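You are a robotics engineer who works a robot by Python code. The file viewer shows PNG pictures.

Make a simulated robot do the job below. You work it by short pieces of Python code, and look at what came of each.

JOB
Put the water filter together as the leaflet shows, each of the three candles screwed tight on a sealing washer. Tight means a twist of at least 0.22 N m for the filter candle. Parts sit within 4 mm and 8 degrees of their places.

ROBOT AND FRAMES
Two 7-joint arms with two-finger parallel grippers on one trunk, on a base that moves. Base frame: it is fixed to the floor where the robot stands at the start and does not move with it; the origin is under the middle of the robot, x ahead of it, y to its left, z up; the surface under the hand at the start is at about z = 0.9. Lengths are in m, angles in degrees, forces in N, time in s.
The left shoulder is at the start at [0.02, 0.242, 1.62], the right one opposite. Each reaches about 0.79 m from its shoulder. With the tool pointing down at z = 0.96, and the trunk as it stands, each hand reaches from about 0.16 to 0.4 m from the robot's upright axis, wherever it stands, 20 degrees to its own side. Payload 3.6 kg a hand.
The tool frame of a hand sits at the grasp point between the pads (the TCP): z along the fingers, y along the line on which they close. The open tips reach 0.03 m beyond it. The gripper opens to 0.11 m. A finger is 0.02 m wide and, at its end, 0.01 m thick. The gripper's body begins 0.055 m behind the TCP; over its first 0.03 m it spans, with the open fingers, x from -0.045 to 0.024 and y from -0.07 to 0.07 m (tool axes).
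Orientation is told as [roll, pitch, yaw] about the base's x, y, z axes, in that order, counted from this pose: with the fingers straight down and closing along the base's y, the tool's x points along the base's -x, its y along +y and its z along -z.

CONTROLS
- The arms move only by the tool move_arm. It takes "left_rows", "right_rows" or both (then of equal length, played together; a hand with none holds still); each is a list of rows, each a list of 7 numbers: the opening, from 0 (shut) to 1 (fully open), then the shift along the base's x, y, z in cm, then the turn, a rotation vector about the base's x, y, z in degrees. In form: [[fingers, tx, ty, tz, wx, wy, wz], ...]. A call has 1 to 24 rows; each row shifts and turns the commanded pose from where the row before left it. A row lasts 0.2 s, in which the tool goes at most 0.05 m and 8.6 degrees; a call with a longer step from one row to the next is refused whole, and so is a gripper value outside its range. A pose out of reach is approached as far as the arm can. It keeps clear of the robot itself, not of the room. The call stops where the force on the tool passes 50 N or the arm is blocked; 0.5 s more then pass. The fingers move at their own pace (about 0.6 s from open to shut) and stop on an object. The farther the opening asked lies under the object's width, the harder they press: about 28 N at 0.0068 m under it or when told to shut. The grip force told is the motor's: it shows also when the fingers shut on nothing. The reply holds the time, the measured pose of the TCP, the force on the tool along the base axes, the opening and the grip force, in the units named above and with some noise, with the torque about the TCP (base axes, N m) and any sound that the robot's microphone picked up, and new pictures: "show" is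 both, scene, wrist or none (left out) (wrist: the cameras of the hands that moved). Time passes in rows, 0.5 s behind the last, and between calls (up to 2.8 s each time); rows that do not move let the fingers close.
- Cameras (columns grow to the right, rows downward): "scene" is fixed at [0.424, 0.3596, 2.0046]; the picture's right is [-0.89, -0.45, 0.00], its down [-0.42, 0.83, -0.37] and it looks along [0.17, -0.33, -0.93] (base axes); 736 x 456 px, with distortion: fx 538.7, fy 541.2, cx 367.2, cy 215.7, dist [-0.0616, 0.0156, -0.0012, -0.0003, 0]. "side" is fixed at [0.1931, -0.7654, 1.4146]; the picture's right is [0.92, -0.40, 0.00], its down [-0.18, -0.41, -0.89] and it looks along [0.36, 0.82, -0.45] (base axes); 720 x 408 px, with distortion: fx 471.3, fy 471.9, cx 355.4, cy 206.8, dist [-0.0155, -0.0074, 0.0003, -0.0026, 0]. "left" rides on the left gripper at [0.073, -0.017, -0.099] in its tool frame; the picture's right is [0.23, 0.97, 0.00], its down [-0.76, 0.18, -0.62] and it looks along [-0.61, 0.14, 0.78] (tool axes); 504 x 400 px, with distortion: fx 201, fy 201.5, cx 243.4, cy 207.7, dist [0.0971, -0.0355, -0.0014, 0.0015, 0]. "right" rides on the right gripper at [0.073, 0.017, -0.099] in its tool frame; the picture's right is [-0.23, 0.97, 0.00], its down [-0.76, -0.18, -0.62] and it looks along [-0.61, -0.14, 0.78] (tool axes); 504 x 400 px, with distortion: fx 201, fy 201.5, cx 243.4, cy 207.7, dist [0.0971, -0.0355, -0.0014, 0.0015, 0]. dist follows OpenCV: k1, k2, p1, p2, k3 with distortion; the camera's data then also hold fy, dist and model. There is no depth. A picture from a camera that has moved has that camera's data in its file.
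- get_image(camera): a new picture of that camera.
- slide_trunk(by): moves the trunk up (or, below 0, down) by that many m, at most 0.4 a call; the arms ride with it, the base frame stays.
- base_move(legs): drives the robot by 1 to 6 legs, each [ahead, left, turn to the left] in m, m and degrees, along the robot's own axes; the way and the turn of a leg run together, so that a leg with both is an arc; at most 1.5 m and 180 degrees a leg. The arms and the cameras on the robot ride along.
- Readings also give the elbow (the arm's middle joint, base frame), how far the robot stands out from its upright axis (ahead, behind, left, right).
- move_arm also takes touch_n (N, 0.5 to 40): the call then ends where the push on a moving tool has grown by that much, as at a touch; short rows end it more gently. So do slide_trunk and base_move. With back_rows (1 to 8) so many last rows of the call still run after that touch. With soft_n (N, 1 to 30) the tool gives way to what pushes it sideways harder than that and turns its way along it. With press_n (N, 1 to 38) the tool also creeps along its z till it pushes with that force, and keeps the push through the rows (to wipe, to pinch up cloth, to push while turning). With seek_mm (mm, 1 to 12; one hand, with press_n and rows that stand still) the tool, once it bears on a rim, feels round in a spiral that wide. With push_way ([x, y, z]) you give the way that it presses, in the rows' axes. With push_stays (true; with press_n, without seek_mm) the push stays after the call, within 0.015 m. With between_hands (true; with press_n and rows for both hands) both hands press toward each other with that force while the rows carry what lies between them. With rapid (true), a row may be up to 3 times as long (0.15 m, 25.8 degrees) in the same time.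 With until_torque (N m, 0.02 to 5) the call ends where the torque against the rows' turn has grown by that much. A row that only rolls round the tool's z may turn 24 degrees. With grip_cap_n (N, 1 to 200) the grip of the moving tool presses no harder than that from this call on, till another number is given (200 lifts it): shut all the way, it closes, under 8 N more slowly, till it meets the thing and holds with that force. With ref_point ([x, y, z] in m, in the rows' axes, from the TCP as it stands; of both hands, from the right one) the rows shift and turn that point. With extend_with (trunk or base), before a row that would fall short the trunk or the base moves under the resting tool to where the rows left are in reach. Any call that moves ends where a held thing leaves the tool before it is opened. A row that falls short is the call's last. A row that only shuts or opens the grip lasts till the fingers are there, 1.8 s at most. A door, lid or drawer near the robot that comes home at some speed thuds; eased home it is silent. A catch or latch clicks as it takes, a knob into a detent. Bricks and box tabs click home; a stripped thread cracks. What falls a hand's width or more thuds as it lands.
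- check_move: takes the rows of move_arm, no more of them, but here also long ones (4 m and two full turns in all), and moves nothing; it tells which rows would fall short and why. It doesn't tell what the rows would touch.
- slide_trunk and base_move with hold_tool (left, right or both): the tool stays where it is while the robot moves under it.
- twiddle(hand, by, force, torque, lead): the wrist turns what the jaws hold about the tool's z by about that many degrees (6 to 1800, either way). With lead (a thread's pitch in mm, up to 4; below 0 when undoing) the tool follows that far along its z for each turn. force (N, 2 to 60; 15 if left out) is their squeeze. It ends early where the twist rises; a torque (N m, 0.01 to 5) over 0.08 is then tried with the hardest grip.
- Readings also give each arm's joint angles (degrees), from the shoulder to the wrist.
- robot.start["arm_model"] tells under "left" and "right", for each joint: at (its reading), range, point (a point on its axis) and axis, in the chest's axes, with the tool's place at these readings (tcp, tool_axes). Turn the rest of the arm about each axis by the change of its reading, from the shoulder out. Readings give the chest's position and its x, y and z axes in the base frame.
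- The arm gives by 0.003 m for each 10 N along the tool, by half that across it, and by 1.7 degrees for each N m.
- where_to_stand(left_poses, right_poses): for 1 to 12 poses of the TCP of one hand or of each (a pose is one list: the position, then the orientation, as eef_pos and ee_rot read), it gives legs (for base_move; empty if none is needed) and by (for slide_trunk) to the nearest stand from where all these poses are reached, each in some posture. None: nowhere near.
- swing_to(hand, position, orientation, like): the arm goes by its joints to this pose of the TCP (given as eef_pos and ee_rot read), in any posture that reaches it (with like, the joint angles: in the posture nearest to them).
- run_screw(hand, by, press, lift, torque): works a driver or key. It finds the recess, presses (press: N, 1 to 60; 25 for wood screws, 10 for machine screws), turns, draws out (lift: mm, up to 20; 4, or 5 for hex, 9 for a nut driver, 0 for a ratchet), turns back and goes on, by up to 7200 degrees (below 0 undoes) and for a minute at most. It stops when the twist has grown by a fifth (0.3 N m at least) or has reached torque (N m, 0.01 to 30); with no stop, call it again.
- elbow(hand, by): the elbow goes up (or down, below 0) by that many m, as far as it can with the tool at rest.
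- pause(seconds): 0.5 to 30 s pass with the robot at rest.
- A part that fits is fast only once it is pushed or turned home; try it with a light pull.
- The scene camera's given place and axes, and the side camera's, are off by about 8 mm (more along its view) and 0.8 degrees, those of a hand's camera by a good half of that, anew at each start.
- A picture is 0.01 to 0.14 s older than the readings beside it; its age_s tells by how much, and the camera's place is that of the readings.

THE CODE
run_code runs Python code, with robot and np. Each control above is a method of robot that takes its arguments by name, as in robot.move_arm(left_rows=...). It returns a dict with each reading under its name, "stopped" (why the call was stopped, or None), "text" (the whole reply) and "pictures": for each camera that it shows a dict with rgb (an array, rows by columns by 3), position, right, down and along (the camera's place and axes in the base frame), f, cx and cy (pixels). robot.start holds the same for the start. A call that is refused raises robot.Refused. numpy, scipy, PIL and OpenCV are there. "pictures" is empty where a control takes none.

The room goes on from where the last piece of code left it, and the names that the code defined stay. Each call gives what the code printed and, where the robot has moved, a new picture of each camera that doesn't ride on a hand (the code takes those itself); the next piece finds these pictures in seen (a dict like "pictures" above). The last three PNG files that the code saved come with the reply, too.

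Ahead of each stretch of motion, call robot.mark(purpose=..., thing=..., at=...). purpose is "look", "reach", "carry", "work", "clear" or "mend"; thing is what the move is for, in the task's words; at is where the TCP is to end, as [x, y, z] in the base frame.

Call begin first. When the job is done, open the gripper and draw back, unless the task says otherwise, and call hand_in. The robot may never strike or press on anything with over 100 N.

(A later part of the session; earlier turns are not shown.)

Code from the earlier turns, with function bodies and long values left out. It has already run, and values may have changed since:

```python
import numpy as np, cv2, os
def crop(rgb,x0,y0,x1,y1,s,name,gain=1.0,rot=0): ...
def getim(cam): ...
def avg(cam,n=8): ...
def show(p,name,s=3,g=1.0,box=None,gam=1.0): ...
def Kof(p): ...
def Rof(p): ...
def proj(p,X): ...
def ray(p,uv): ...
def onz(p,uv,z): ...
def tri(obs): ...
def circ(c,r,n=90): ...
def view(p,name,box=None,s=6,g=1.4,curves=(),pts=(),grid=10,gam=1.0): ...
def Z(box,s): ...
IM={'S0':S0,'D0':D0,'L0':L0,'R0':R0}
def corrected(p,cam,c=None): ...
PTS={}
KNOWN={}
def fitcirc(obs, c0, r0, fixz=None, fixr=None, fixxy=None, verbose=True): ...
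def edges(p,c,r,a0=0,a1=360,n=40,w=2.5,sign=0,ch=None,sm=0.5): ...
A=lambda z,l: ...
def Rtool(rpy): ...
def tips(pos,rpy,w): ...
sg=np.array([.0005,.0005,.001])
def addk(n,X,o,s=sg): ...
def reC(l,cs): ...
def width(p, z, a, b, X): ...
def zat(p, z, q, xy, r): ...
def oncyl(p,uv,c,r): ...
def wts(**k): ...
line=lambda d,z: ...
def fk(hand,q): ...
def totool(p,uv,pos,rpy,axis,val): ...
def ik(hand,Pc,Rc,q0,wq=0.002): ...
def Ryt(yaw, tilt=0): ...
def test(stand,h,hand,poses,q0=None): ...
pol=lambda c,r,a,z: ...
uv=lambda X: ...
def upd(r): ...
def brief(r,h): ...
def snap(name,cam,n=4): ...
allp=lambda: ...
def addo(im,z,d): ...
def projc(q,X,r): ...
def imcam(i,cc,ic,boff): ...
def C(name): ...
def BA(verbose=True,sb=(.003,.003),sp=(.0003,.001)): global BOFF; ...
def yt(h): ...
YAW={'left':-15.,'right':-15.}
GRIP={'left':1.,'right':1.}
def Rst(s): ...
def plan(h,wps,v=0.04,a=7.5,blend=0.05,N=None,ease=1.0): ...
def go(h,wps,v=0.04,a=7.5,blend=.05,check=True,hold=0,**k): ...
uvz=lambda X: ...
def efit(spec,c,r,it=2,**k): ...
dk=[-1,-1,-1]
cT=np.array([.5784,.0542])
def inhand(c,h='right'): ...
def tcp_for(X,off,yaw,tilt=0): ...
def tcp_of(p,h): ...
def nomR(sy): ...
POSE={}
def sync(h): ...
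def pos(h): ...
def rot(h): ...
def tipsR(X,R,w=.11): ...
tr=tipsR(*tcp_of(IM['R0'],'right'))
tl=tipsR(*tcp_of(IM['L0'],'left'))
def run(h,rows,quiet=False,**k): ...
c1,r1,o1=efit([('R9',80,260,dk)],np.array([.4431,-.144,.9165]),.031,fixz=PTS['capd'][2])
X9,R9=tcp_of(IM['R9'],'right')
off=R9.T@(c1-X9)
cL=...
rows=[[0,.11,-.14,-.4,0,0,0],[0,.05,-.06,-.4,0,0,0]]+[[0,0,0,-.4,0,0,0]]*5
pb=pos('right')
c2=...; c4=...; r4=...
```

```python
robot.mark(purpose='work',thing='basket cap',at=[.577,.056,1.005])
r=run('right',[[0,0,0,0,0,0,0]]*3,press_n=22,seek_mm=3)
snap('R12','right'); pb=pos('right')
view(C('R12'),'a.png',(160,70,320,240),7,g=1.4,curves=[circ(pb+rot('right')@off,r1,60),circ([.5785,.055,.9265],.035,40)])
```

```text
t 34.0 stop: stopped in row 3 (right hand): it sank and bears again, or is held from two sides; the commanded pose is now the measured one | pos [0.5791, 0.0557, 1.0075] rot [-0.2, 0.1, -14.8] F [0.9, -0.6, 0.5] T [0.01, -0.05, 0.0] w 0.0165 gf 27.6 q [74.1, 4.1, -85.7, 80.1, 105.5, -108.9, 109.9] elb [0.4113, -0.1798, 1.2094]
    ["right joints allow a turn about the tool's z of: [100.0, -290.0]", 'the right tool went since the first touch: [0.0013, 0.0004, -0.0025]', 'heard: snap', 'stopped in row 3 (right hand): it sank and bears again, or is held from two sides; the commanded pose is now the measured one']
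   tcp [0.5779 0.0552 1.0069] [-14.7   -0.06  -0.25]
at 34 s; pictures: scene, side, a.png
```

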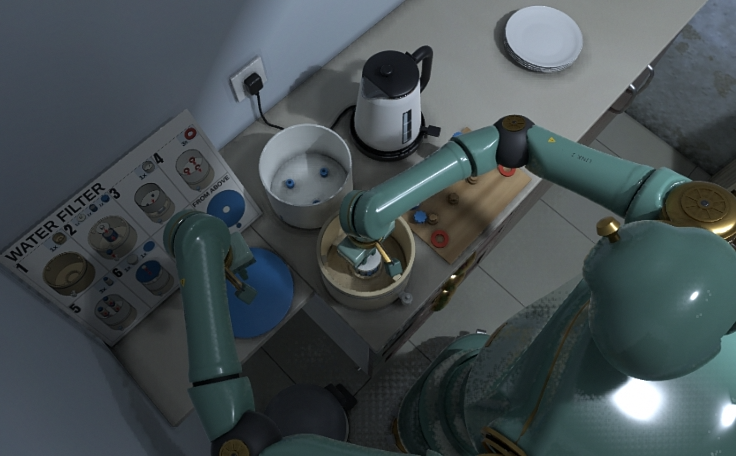

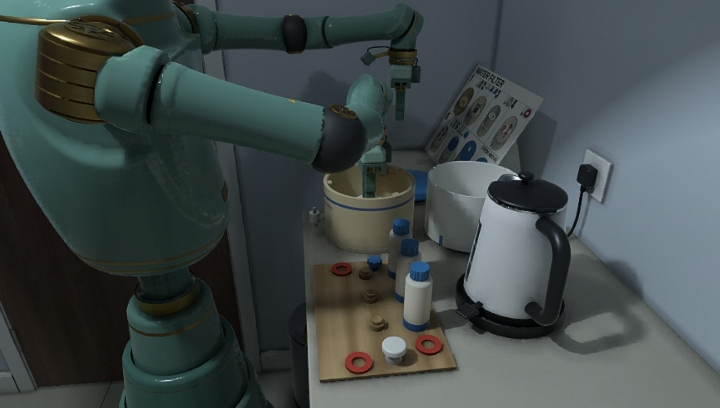

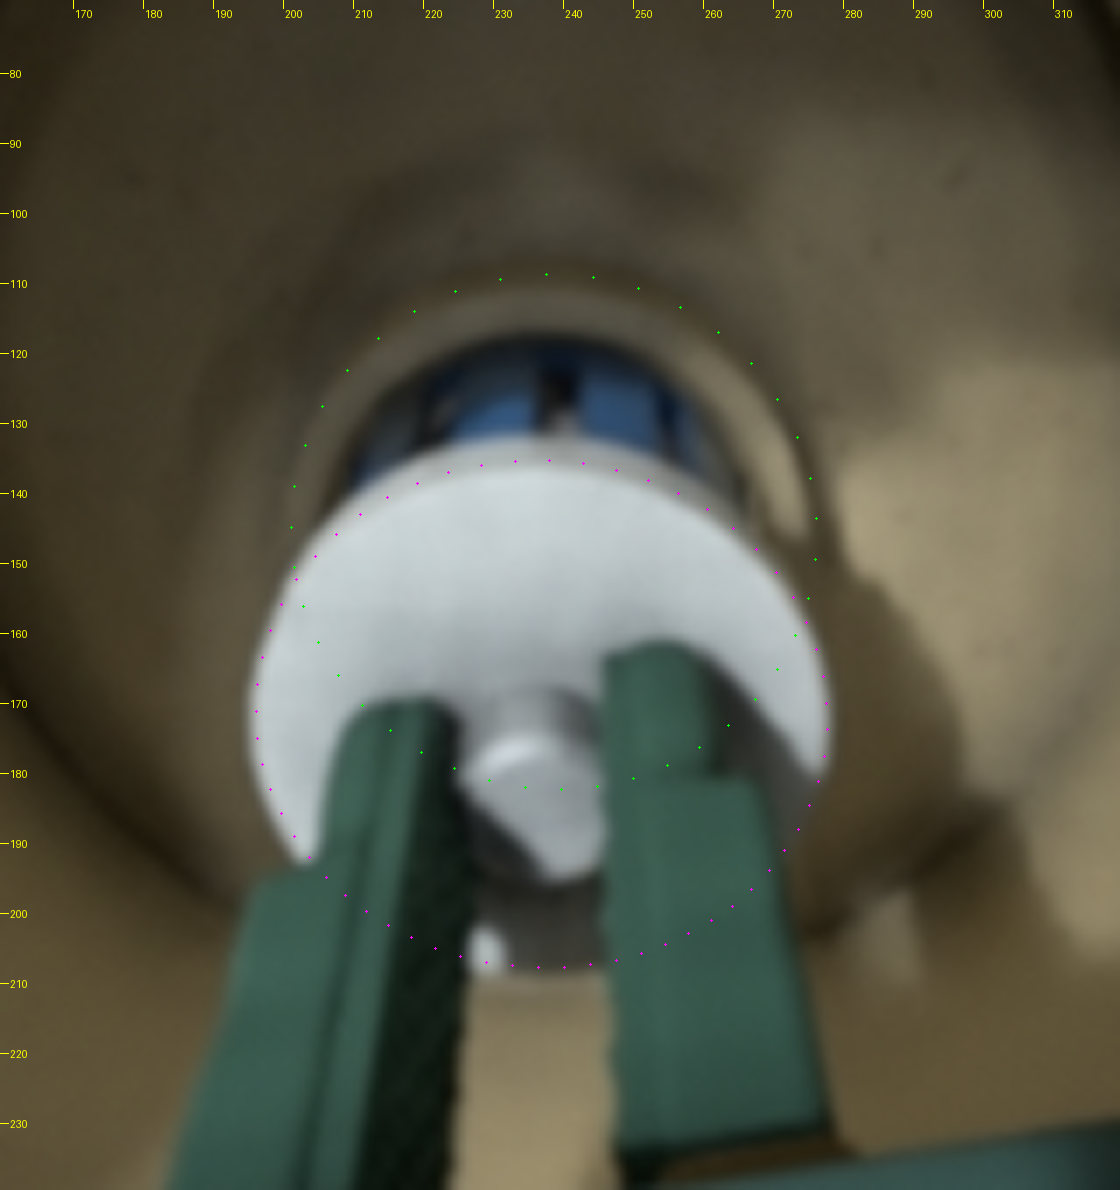

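```python
robot.mark(purpose='clear',thing='basket cap',at=[.578,.055,1.08])
r=run('right',[[.40,0,0,0,0,0,0]],quiet=True)
K=PTS['tapknob']; gk=tcp_for([K[0],K[1],.924],[0,0,.024],-12,15); print(gk)
robot.mark(purpose='reach',thing='tap knob',at=gk.tolist())
r=go('right',[dict(p=[*pos('right')[:2],1.088],b=.035),dict(p=[gk[0]-.002,gk[1],1.085],yaw=-12,tilt=15,b=.035),dict(p=[gk[0],gk[1],.982])],hold=1)
snap('R13','right'); snap('S13','scene'); snap('D13','side')
view(C('R13'),'a.png',(120,60,380,260),5,g=1.4,pts=allp(),curves=[circ(K,.014,40)])
view(C('S13'),'b.png',(310,150,480,315),6,g=1.6)
view(C('D13'),'c.png',(300,150,460,310),6,g=1.6)
```

```text
[ 0.5148 -0.0933  0.9472]
t 37.2 stop: None | pos [0.5142, -0.0939, 0.9829] rot [0.2, -14.9, -12.0] F [0.2, 0.1, 0.5] T [0.02, 0.04, 0.0] w 0.0435 gf 0.0 q [65.3, 36.2, -85.0, 115.0, 81.9, -102.3, 107.4] elb [0.3097, -0.328, 1.1871]
    ["right joints allow a turn about the tool's z of: [60.0, -280.0]"]
   tcp [ 0.5151 -0.0925  0.9839] [-11.91  15.     0.1 ]
   err mm [0.3 0.8 1.9] rows 11
at 37 s; pictures: scene, side, a.png, b.png, c.png
```

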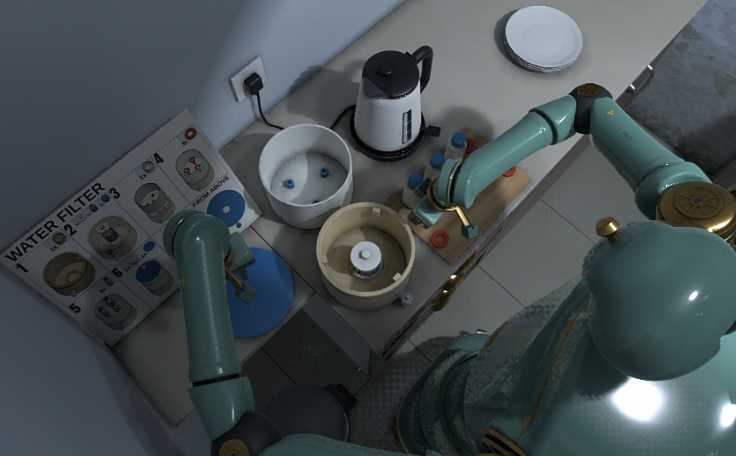

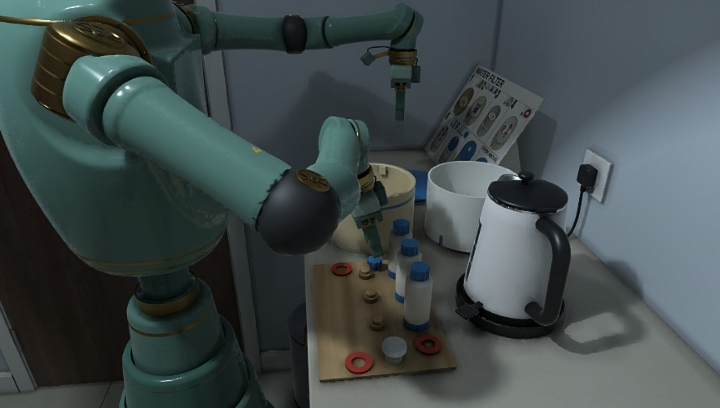

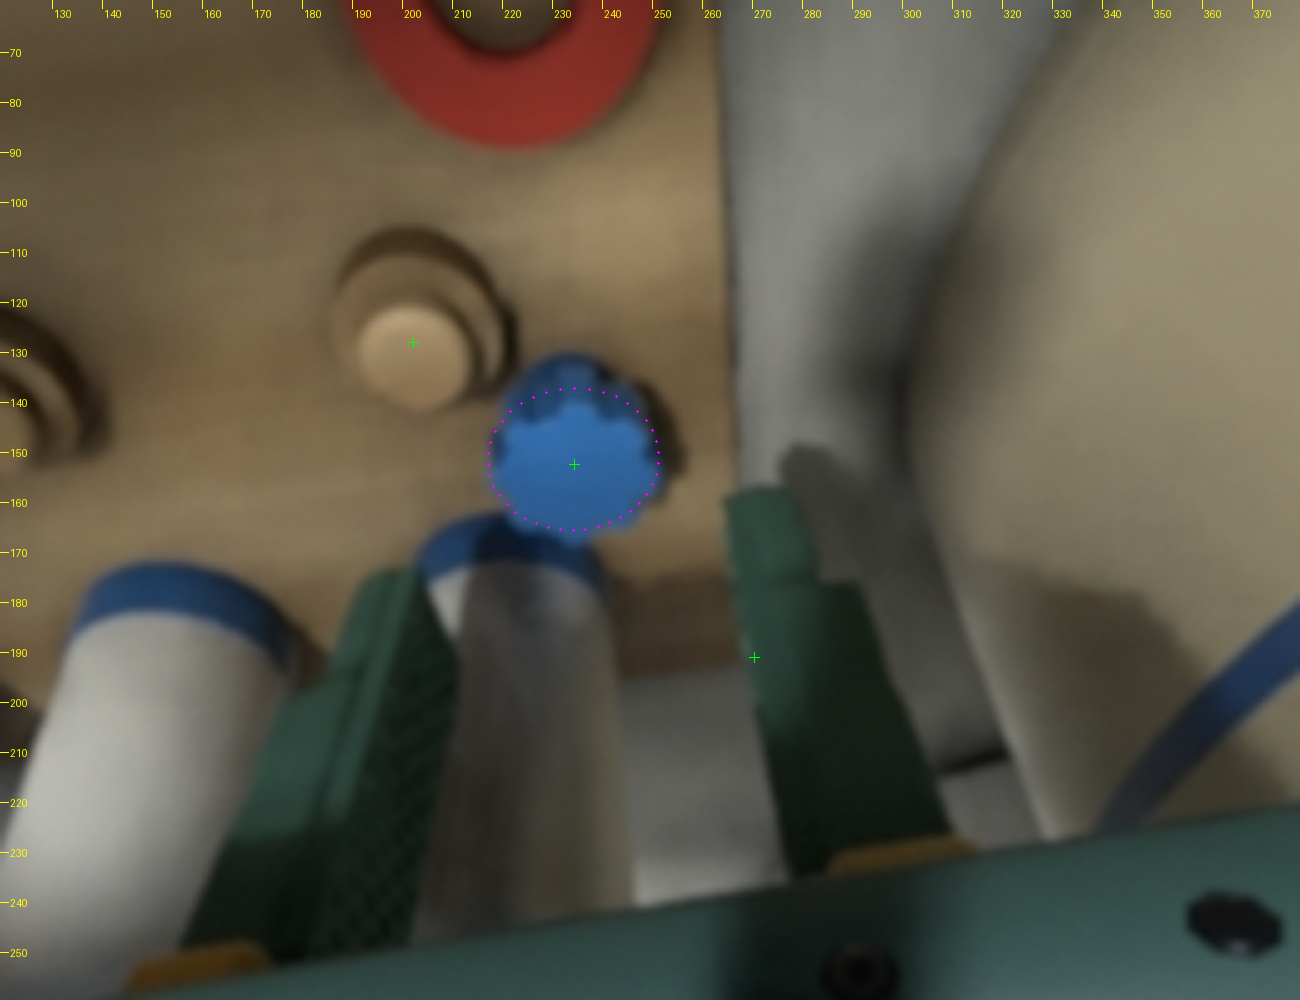

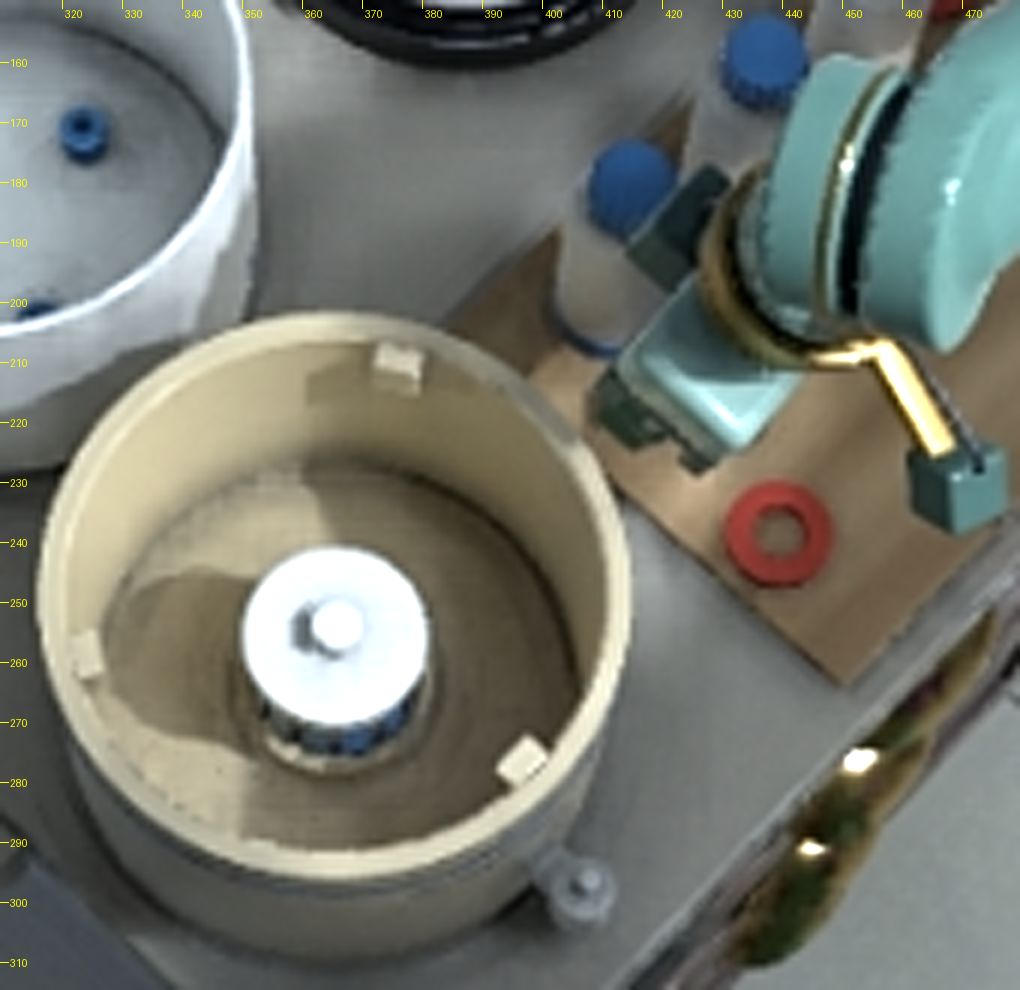

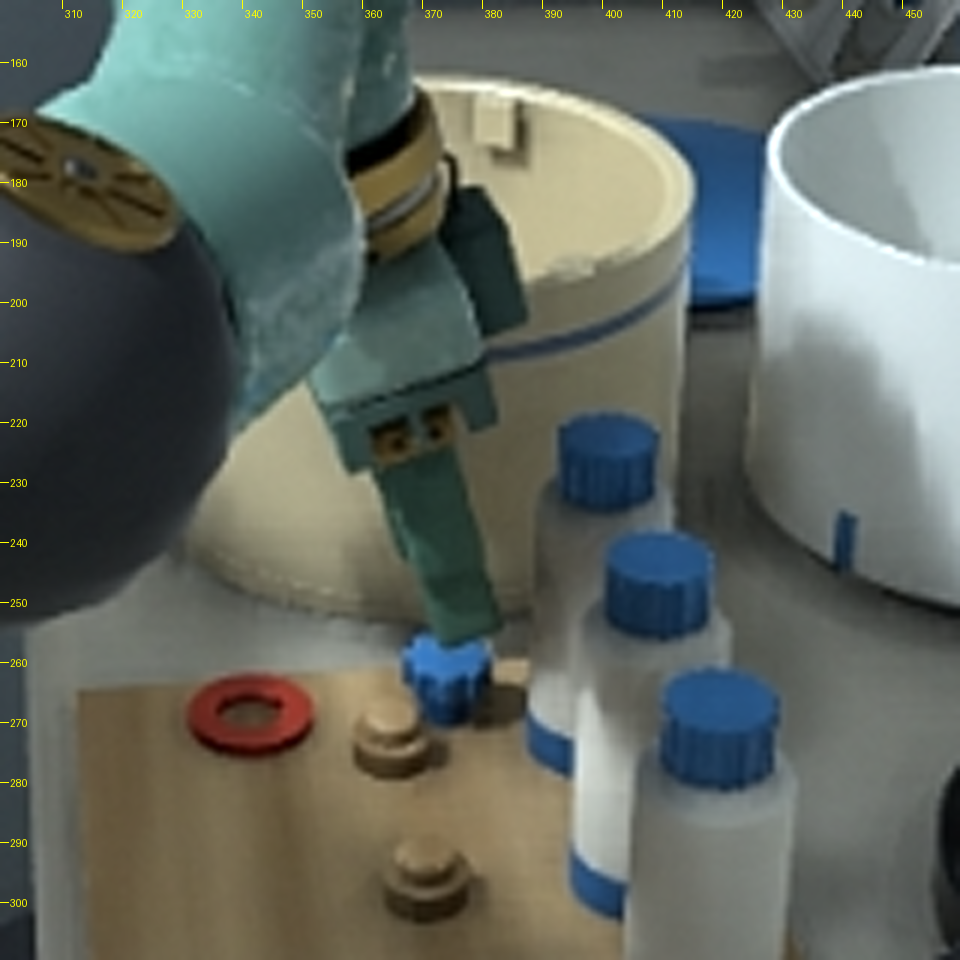

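```python
Kn=onz(C('R13'),Z((120,60),5)(575,474),.928)[0]; print(Kn,K)
gk=tcp_for([Kn[0],Kn[1],.924],[0,0,.024],-12,15)
r=go('right',[dict(p=gk,g=.38)],v=.012)
if not r['stopped'] and abs(r['right_ft_force'][2])<3: r=run('right',[[0,0,0,0,0,0,0]])
snap('R14','right'); snap('D14','side')
view(C('R14'),'a.png',(170,110,310,240),8,g=1.4,curves=[circ([Kn[0],Kn[1],.928],.014,40)])
view(C('D14'),'c.png',(330,190,430,300),9,g=1.6)
```

```text
[ 0.5227 -0.0954  0.928 ] [ 0.5209 -0.0946  0.9279]
t 38.7 stop: None | pos [0.5162, -0.094, 0.9462] rot [0.2, -14.8, -11.9] F [0.5, 0.2, 0.1] T [-0.01, 0.0, 0.04] w 0.0416 gf 0.1 q [61.0, 35.3, -85.9, 110.6, 75.5, -97.3, 103.5] elb [0.3043, -0.3198, 1.1676]
    ["right joints allow a turn about the tool's z of: [70.0, -280.0]"]
   tcp [ 0.5157 -0.0953  0.946 ] [-11.8   14.97   0.03]
   err mm [-0.9 -1.3 -1.2] rows 5
t 39.2 stop: None | pos [0.5151, -0.0946, 0.9464] rot [0.0, -14.7, -11.9] F [0.9, 0.3, 0.1] T [-0.01, 0.0, -0.03] w 0.0267 gf 27.8 q [61.1, 35.4, -85.8, 110.7, 75.7, -97.4, 103.5] elb [0.3043, -0.3198, 1.1676]
    ["right joints allow a turn about the tool's z of: [70.0, -280.0]"]
   tcp [ 0.5164 -0.0944  0.9474] [-11.82  14.83  -0.  ]
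at 39 s; pictures: scene, side, a.png, c.png
```

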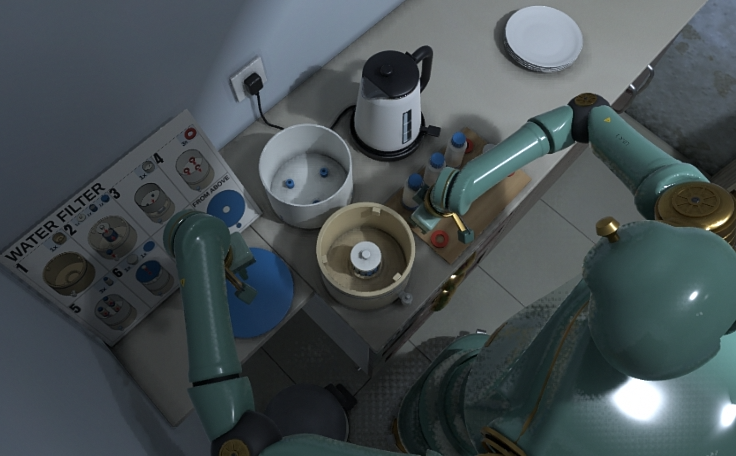

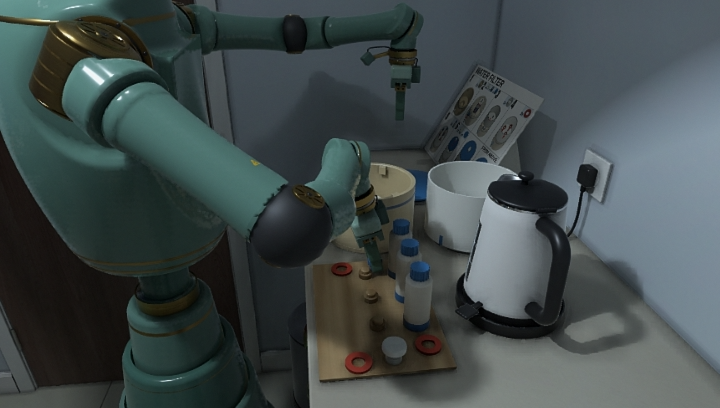

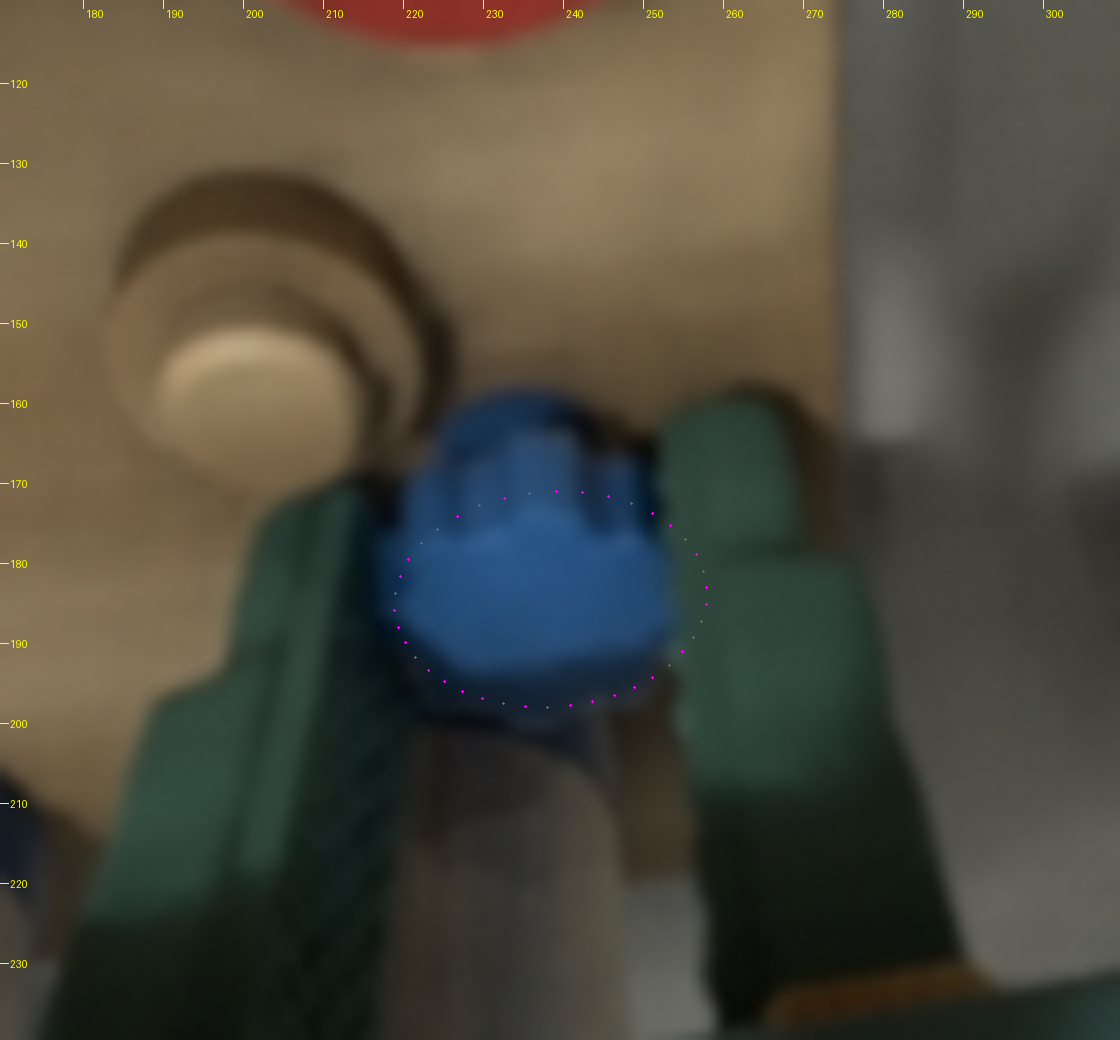

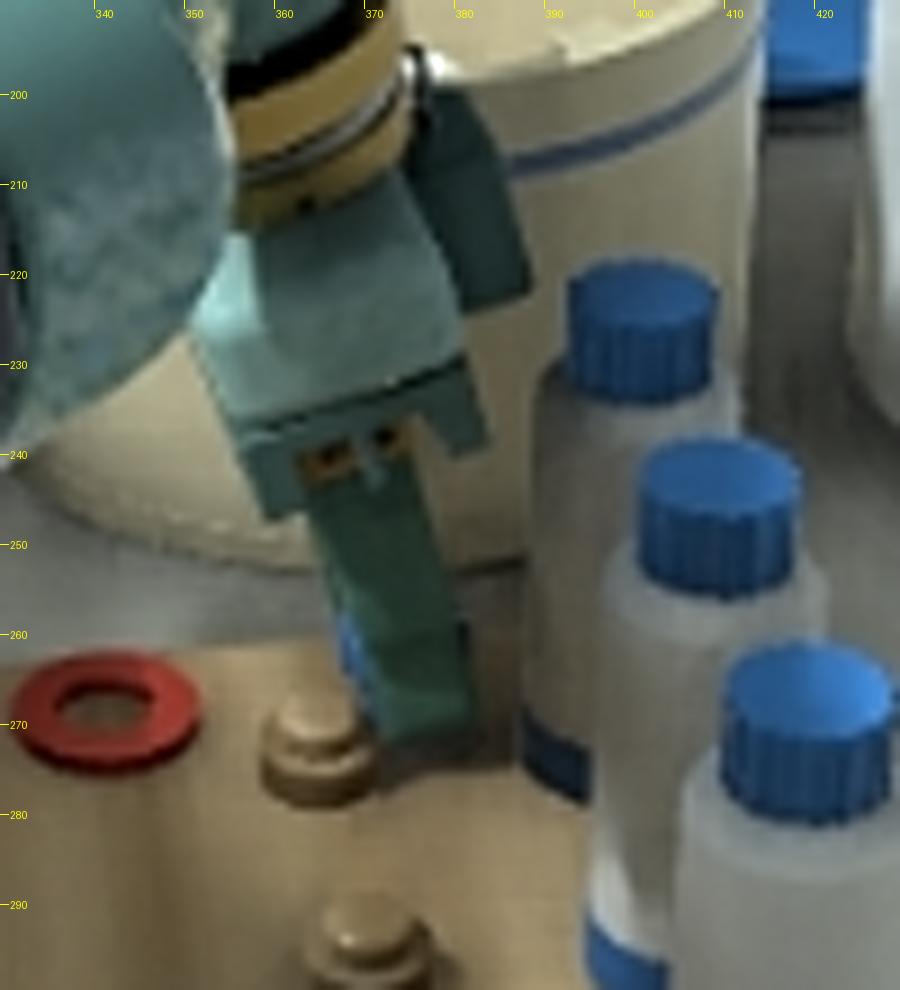

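```python
pm=(pos('right')+np.array([.5156,-.0943,.9463])*2)/3
offk=rot('right').T@(np.array([.5212,-.0953,.9035])-pm); offk[1]=0; print(offk)
Sx=PTS['stem']; tg=tcp_for([Sx[0],Sx[1],Sx[2]+.014],offk,-15,15); print(tg)
robot.mark(purpose='carry',thing='tap knob',at=[float(tg[0]),float(tg[1]),.996])
r=go('right',[dict(p=[.508,-.093,1.01],b=.03),dict(p=[.452,-.02,1.032],b=.04),dict(p=[tg[0]-.006,tg[1],1.035],yaw=-15,b=.012),dict(p=tg)],v=.035,hold=2)
snap('R15','right'); snap('S15','scene'); snap('D15','side')
kb=pos('right')+rot('right')@offk
view(C('R15'),'a.png',(170,90,310,240),8,g=1.4,curves=[circ(kb,.008,30),circ(kb+[0,0,.0245],.014,40),circ(Sx,.004,20),circ(Sx-[0,0,.012],.011,30)])
view(C('S15'),'b.png',(370,260,450,330),10,g=1.6)
view(C('D15'),'c.png',(280,150,360,240),9,g=1.6)
```

```text
[0.0058 0.     0.0431]
[0.4598 0.0909 1.0203]
t 41.9 stop: None | pos [0.4564, 0.0869, 1.0183] rot [0.1, -14.8, -14.9] F [-0.4, -0.9, 0.1] T [-0.04, 0.01, 0.01] w 0.0267 gf 27.9 q [73.6, 5.7, -95.1, 115.2, 95.8, -119.7, 149.3] elb [0.4064, -0.1867, 1.2017]
    ["right joints allow a turn about the tool's z of: [20.0, -330.0]"]
   tcp [0.4563 0.0889 1.0186] [-14.88  14.81   0.07]
   err mm [-3.5 -2.1 -1.6] rows 11
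at 42 s; pictures: scene, side, a.png, b.png, c.png
```

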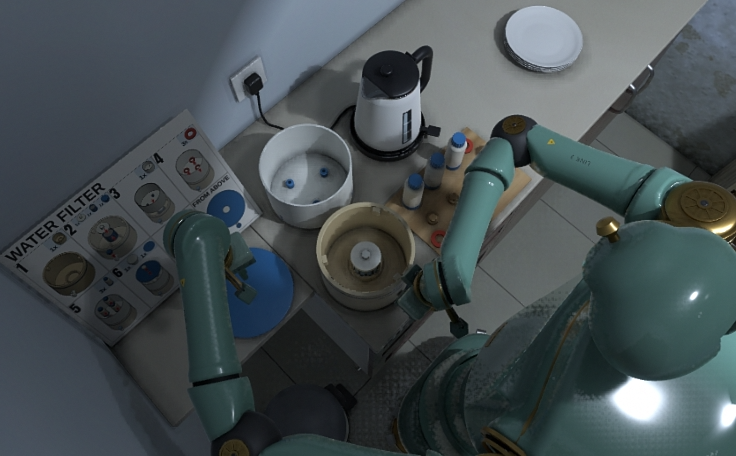

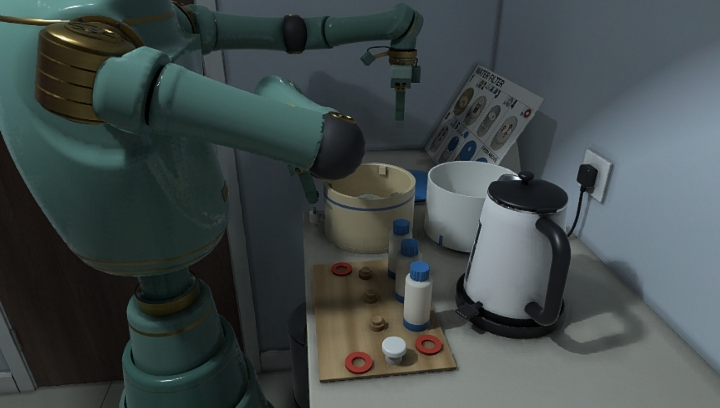

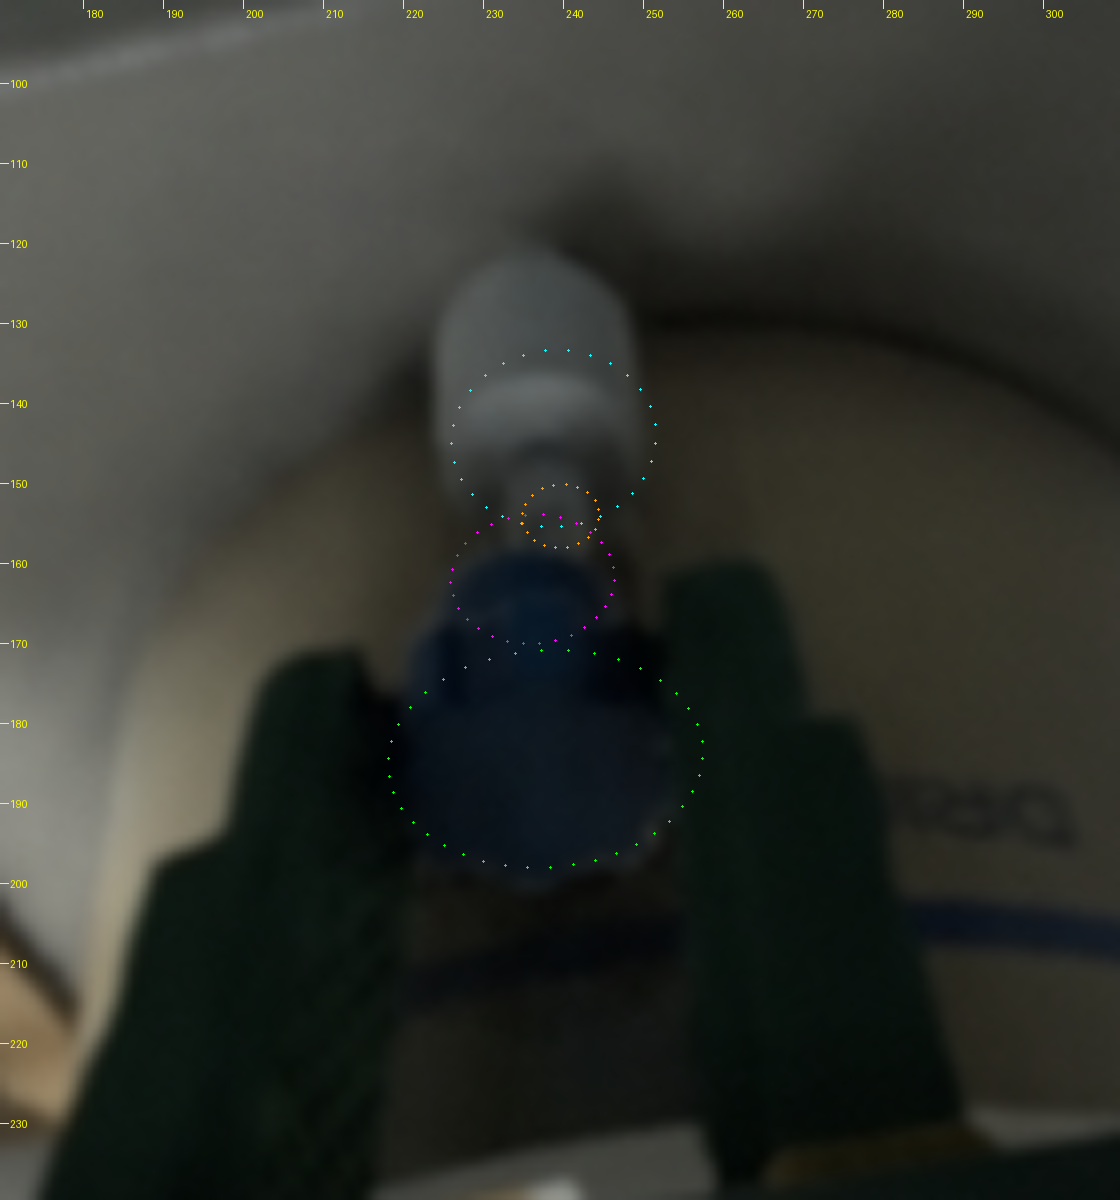

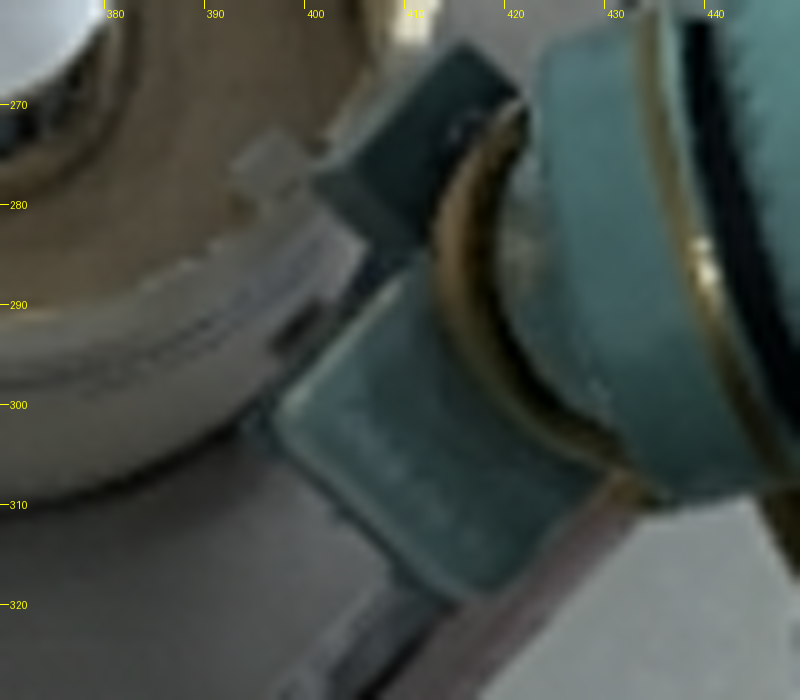

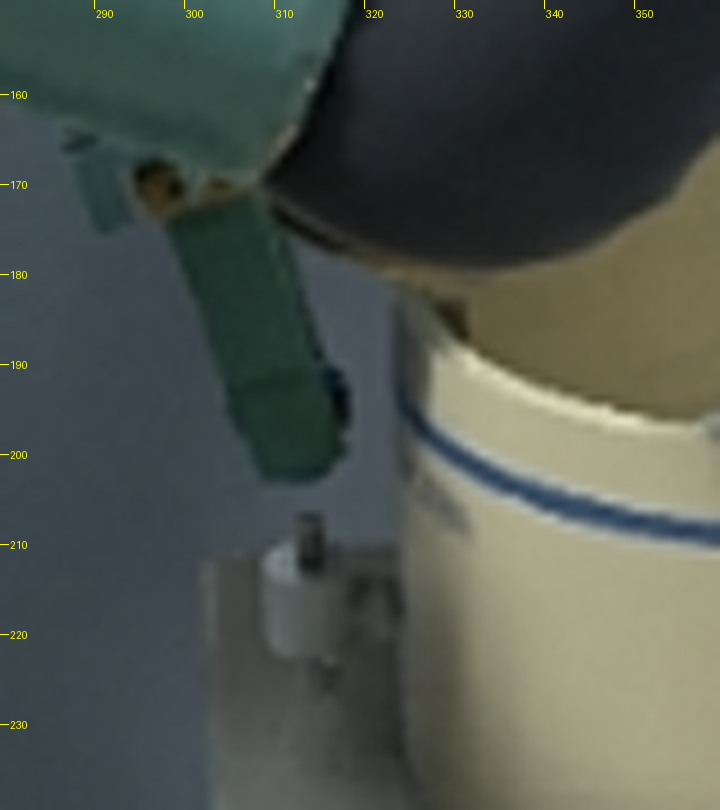

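```python
snap('R15','right',10); snap('D15','side',10); snap('L15','left',4)
p=C('R15'); z_=Z((170,90),8)
ct,_,o1=efit([('R15',110,220,dk)],np.array([Sx[0]+.002,Sx[1]-.002,.951]),.011,fixz=.951,fixr=.011,it=3)
ck,_,o2=efit([('R15',115,215,[1,1,0])],kb+[.003,-.002,0],.008,fixz=kb[2],fixr=.008,it=3)
ck2,_,o3=efit([('R14',115,215,[1,1,0])],np.array([.5235,-.097,.9035]),.008,fixz=.9035,fixr=.008,it=3)
print('knob top',onz(p,[[236,187]],kb[2]+.0245),'stem top',onz(p,[[238,155.7]],Sx[2]))
view(p,'a.png',(205,110,275,210),12,g=2.6,curves=[circ(ct,.011,40),circ(ck,.008,30),circ([*ct[:2],Sx[2]],.004,20),circ([*ck[:2],kb[2]+.0245],.014,40)])
view(C('D15'),'b.png',(295,180,335,230),22,g=2.6,grid=5,curves=[circ(Sx,.004,12),circ(kb,.008,12),circ(kb+[0,0,.0245],.014,16)])
```

```text
c [0.4668 0.0871 0.951 ] r 0.0110 rms 0.13
c [0.4651 0.085  0.9755] r 0.0080 rms 0.13
c [ 0.5254 -0.0979  0.9035] r 0.0080 rms 0.23
knob top [[0.4622 0.0856 1.    ]] stem top [[0.4658 0.0876 0.9631]]
at 42 s; pictures: a.png, b.png
```

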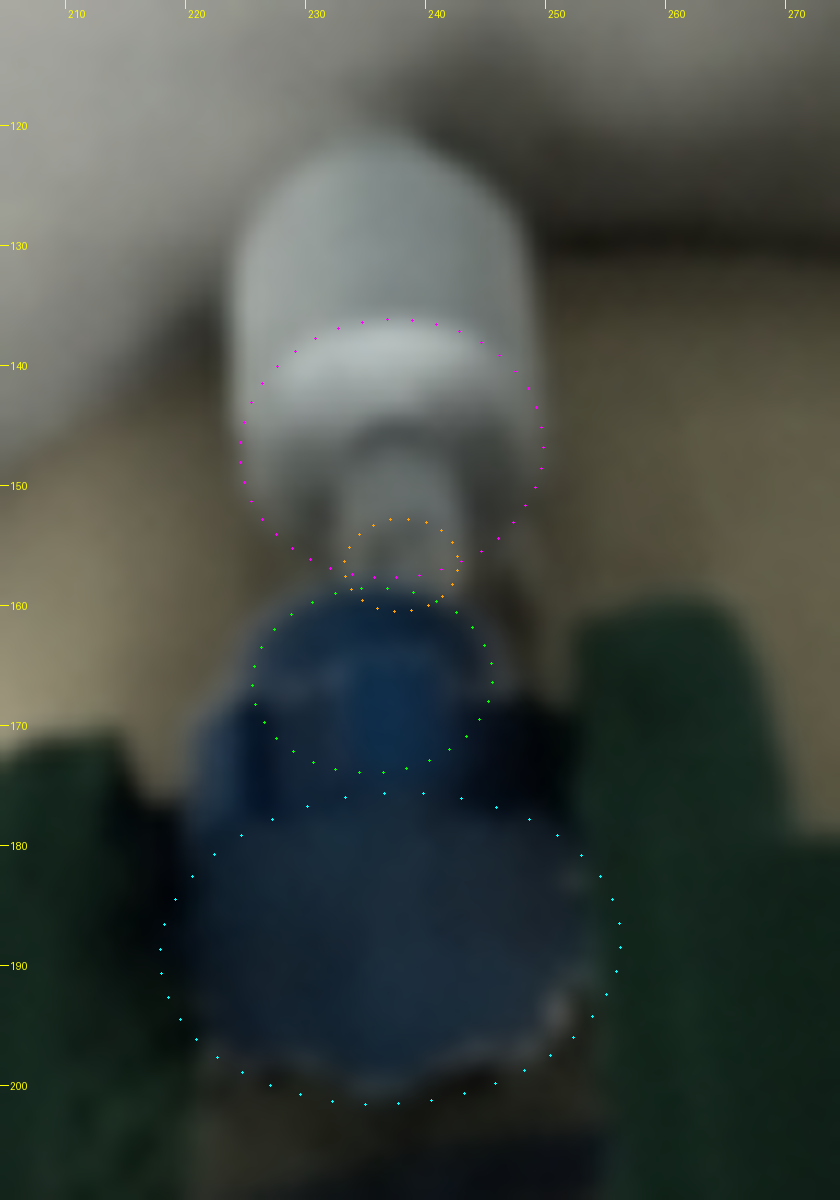

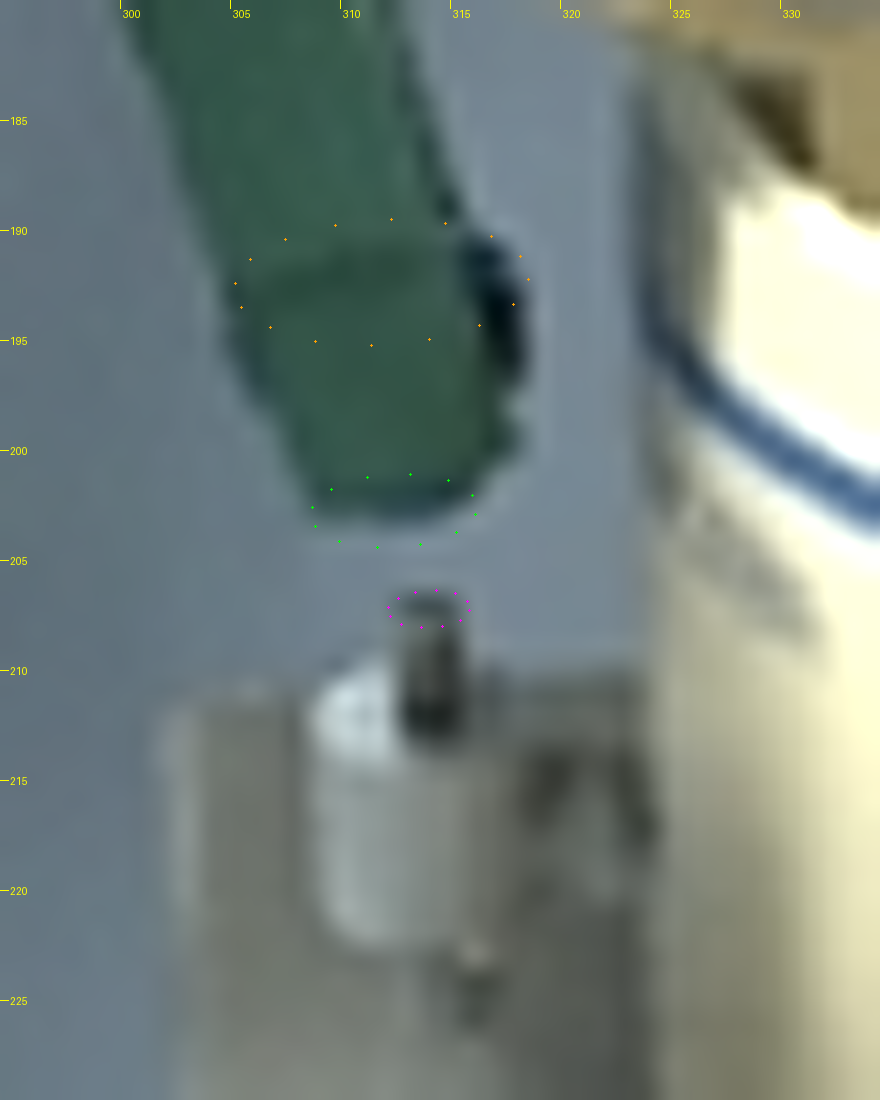

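```python
r=run('right',[[0,.25,.11,-.5,0,0,0],[0,.15,.06,-.5,0,0,0]])
snap('R16','right',10); snap('D16','side',10)
kb=pos('right')+rot('right')@offk; p=C('R16')
ct,_,o1=efit([('R16',110,220,dk)],np.array([Sx[0]+.001,Sx[1]-.001,.951]),.011,fixz=.951,fixr=.011,it=3)
print('knob top',onz(p,[[236,187]],kb[2]+.0245),'knob bottom',onz(p,[[235.3,166]],kb[2]+.002))
view(p,'a.png',(205,110,275,210),12,g=2.6,curves=[circ(ct,.011,40),circ([*ct[:2],kb[2]+.002],.008,20),circ([*ct[:2],kb[2]+.0245],.014,40)])
view(C('D16'),'b.png',(295,180,335,230),22,g=2.6,grid=5,curves=[circ(Sx,.004,12),circ([*Sx[:2],kb[2]+.0245],.014,16)])
```

```text
t 42.8 stop: None | pos [0.4623, 0.0913, 1.0091] rot [0.1, -14.9, -14.9] F [0.5, 0.3, 0.0] T [0.01, 0.0, -0.01] w 0.0267 gf 27.7 q [72.3, 5.3, -95.3, 113.3, 93.8, -118.7, 147.4] elb [0.4016, -0.1823, 1.1959]
    ["right joints allow a turn about the tool's z of: [20.0, -320.0]"]
   tcp [0.4625 0.0922 1.0091] [-14.85  14.83   0.04]
c [0.4673 0.0876 0.951 ] r 0.0110 rms 0.31
knob top [[0.4685 0.0889 0.9904]] knob bottom [[0.4691 0.0892 0.9679]]
at 43 s; pictures: scene, side, a.png, b.png
```

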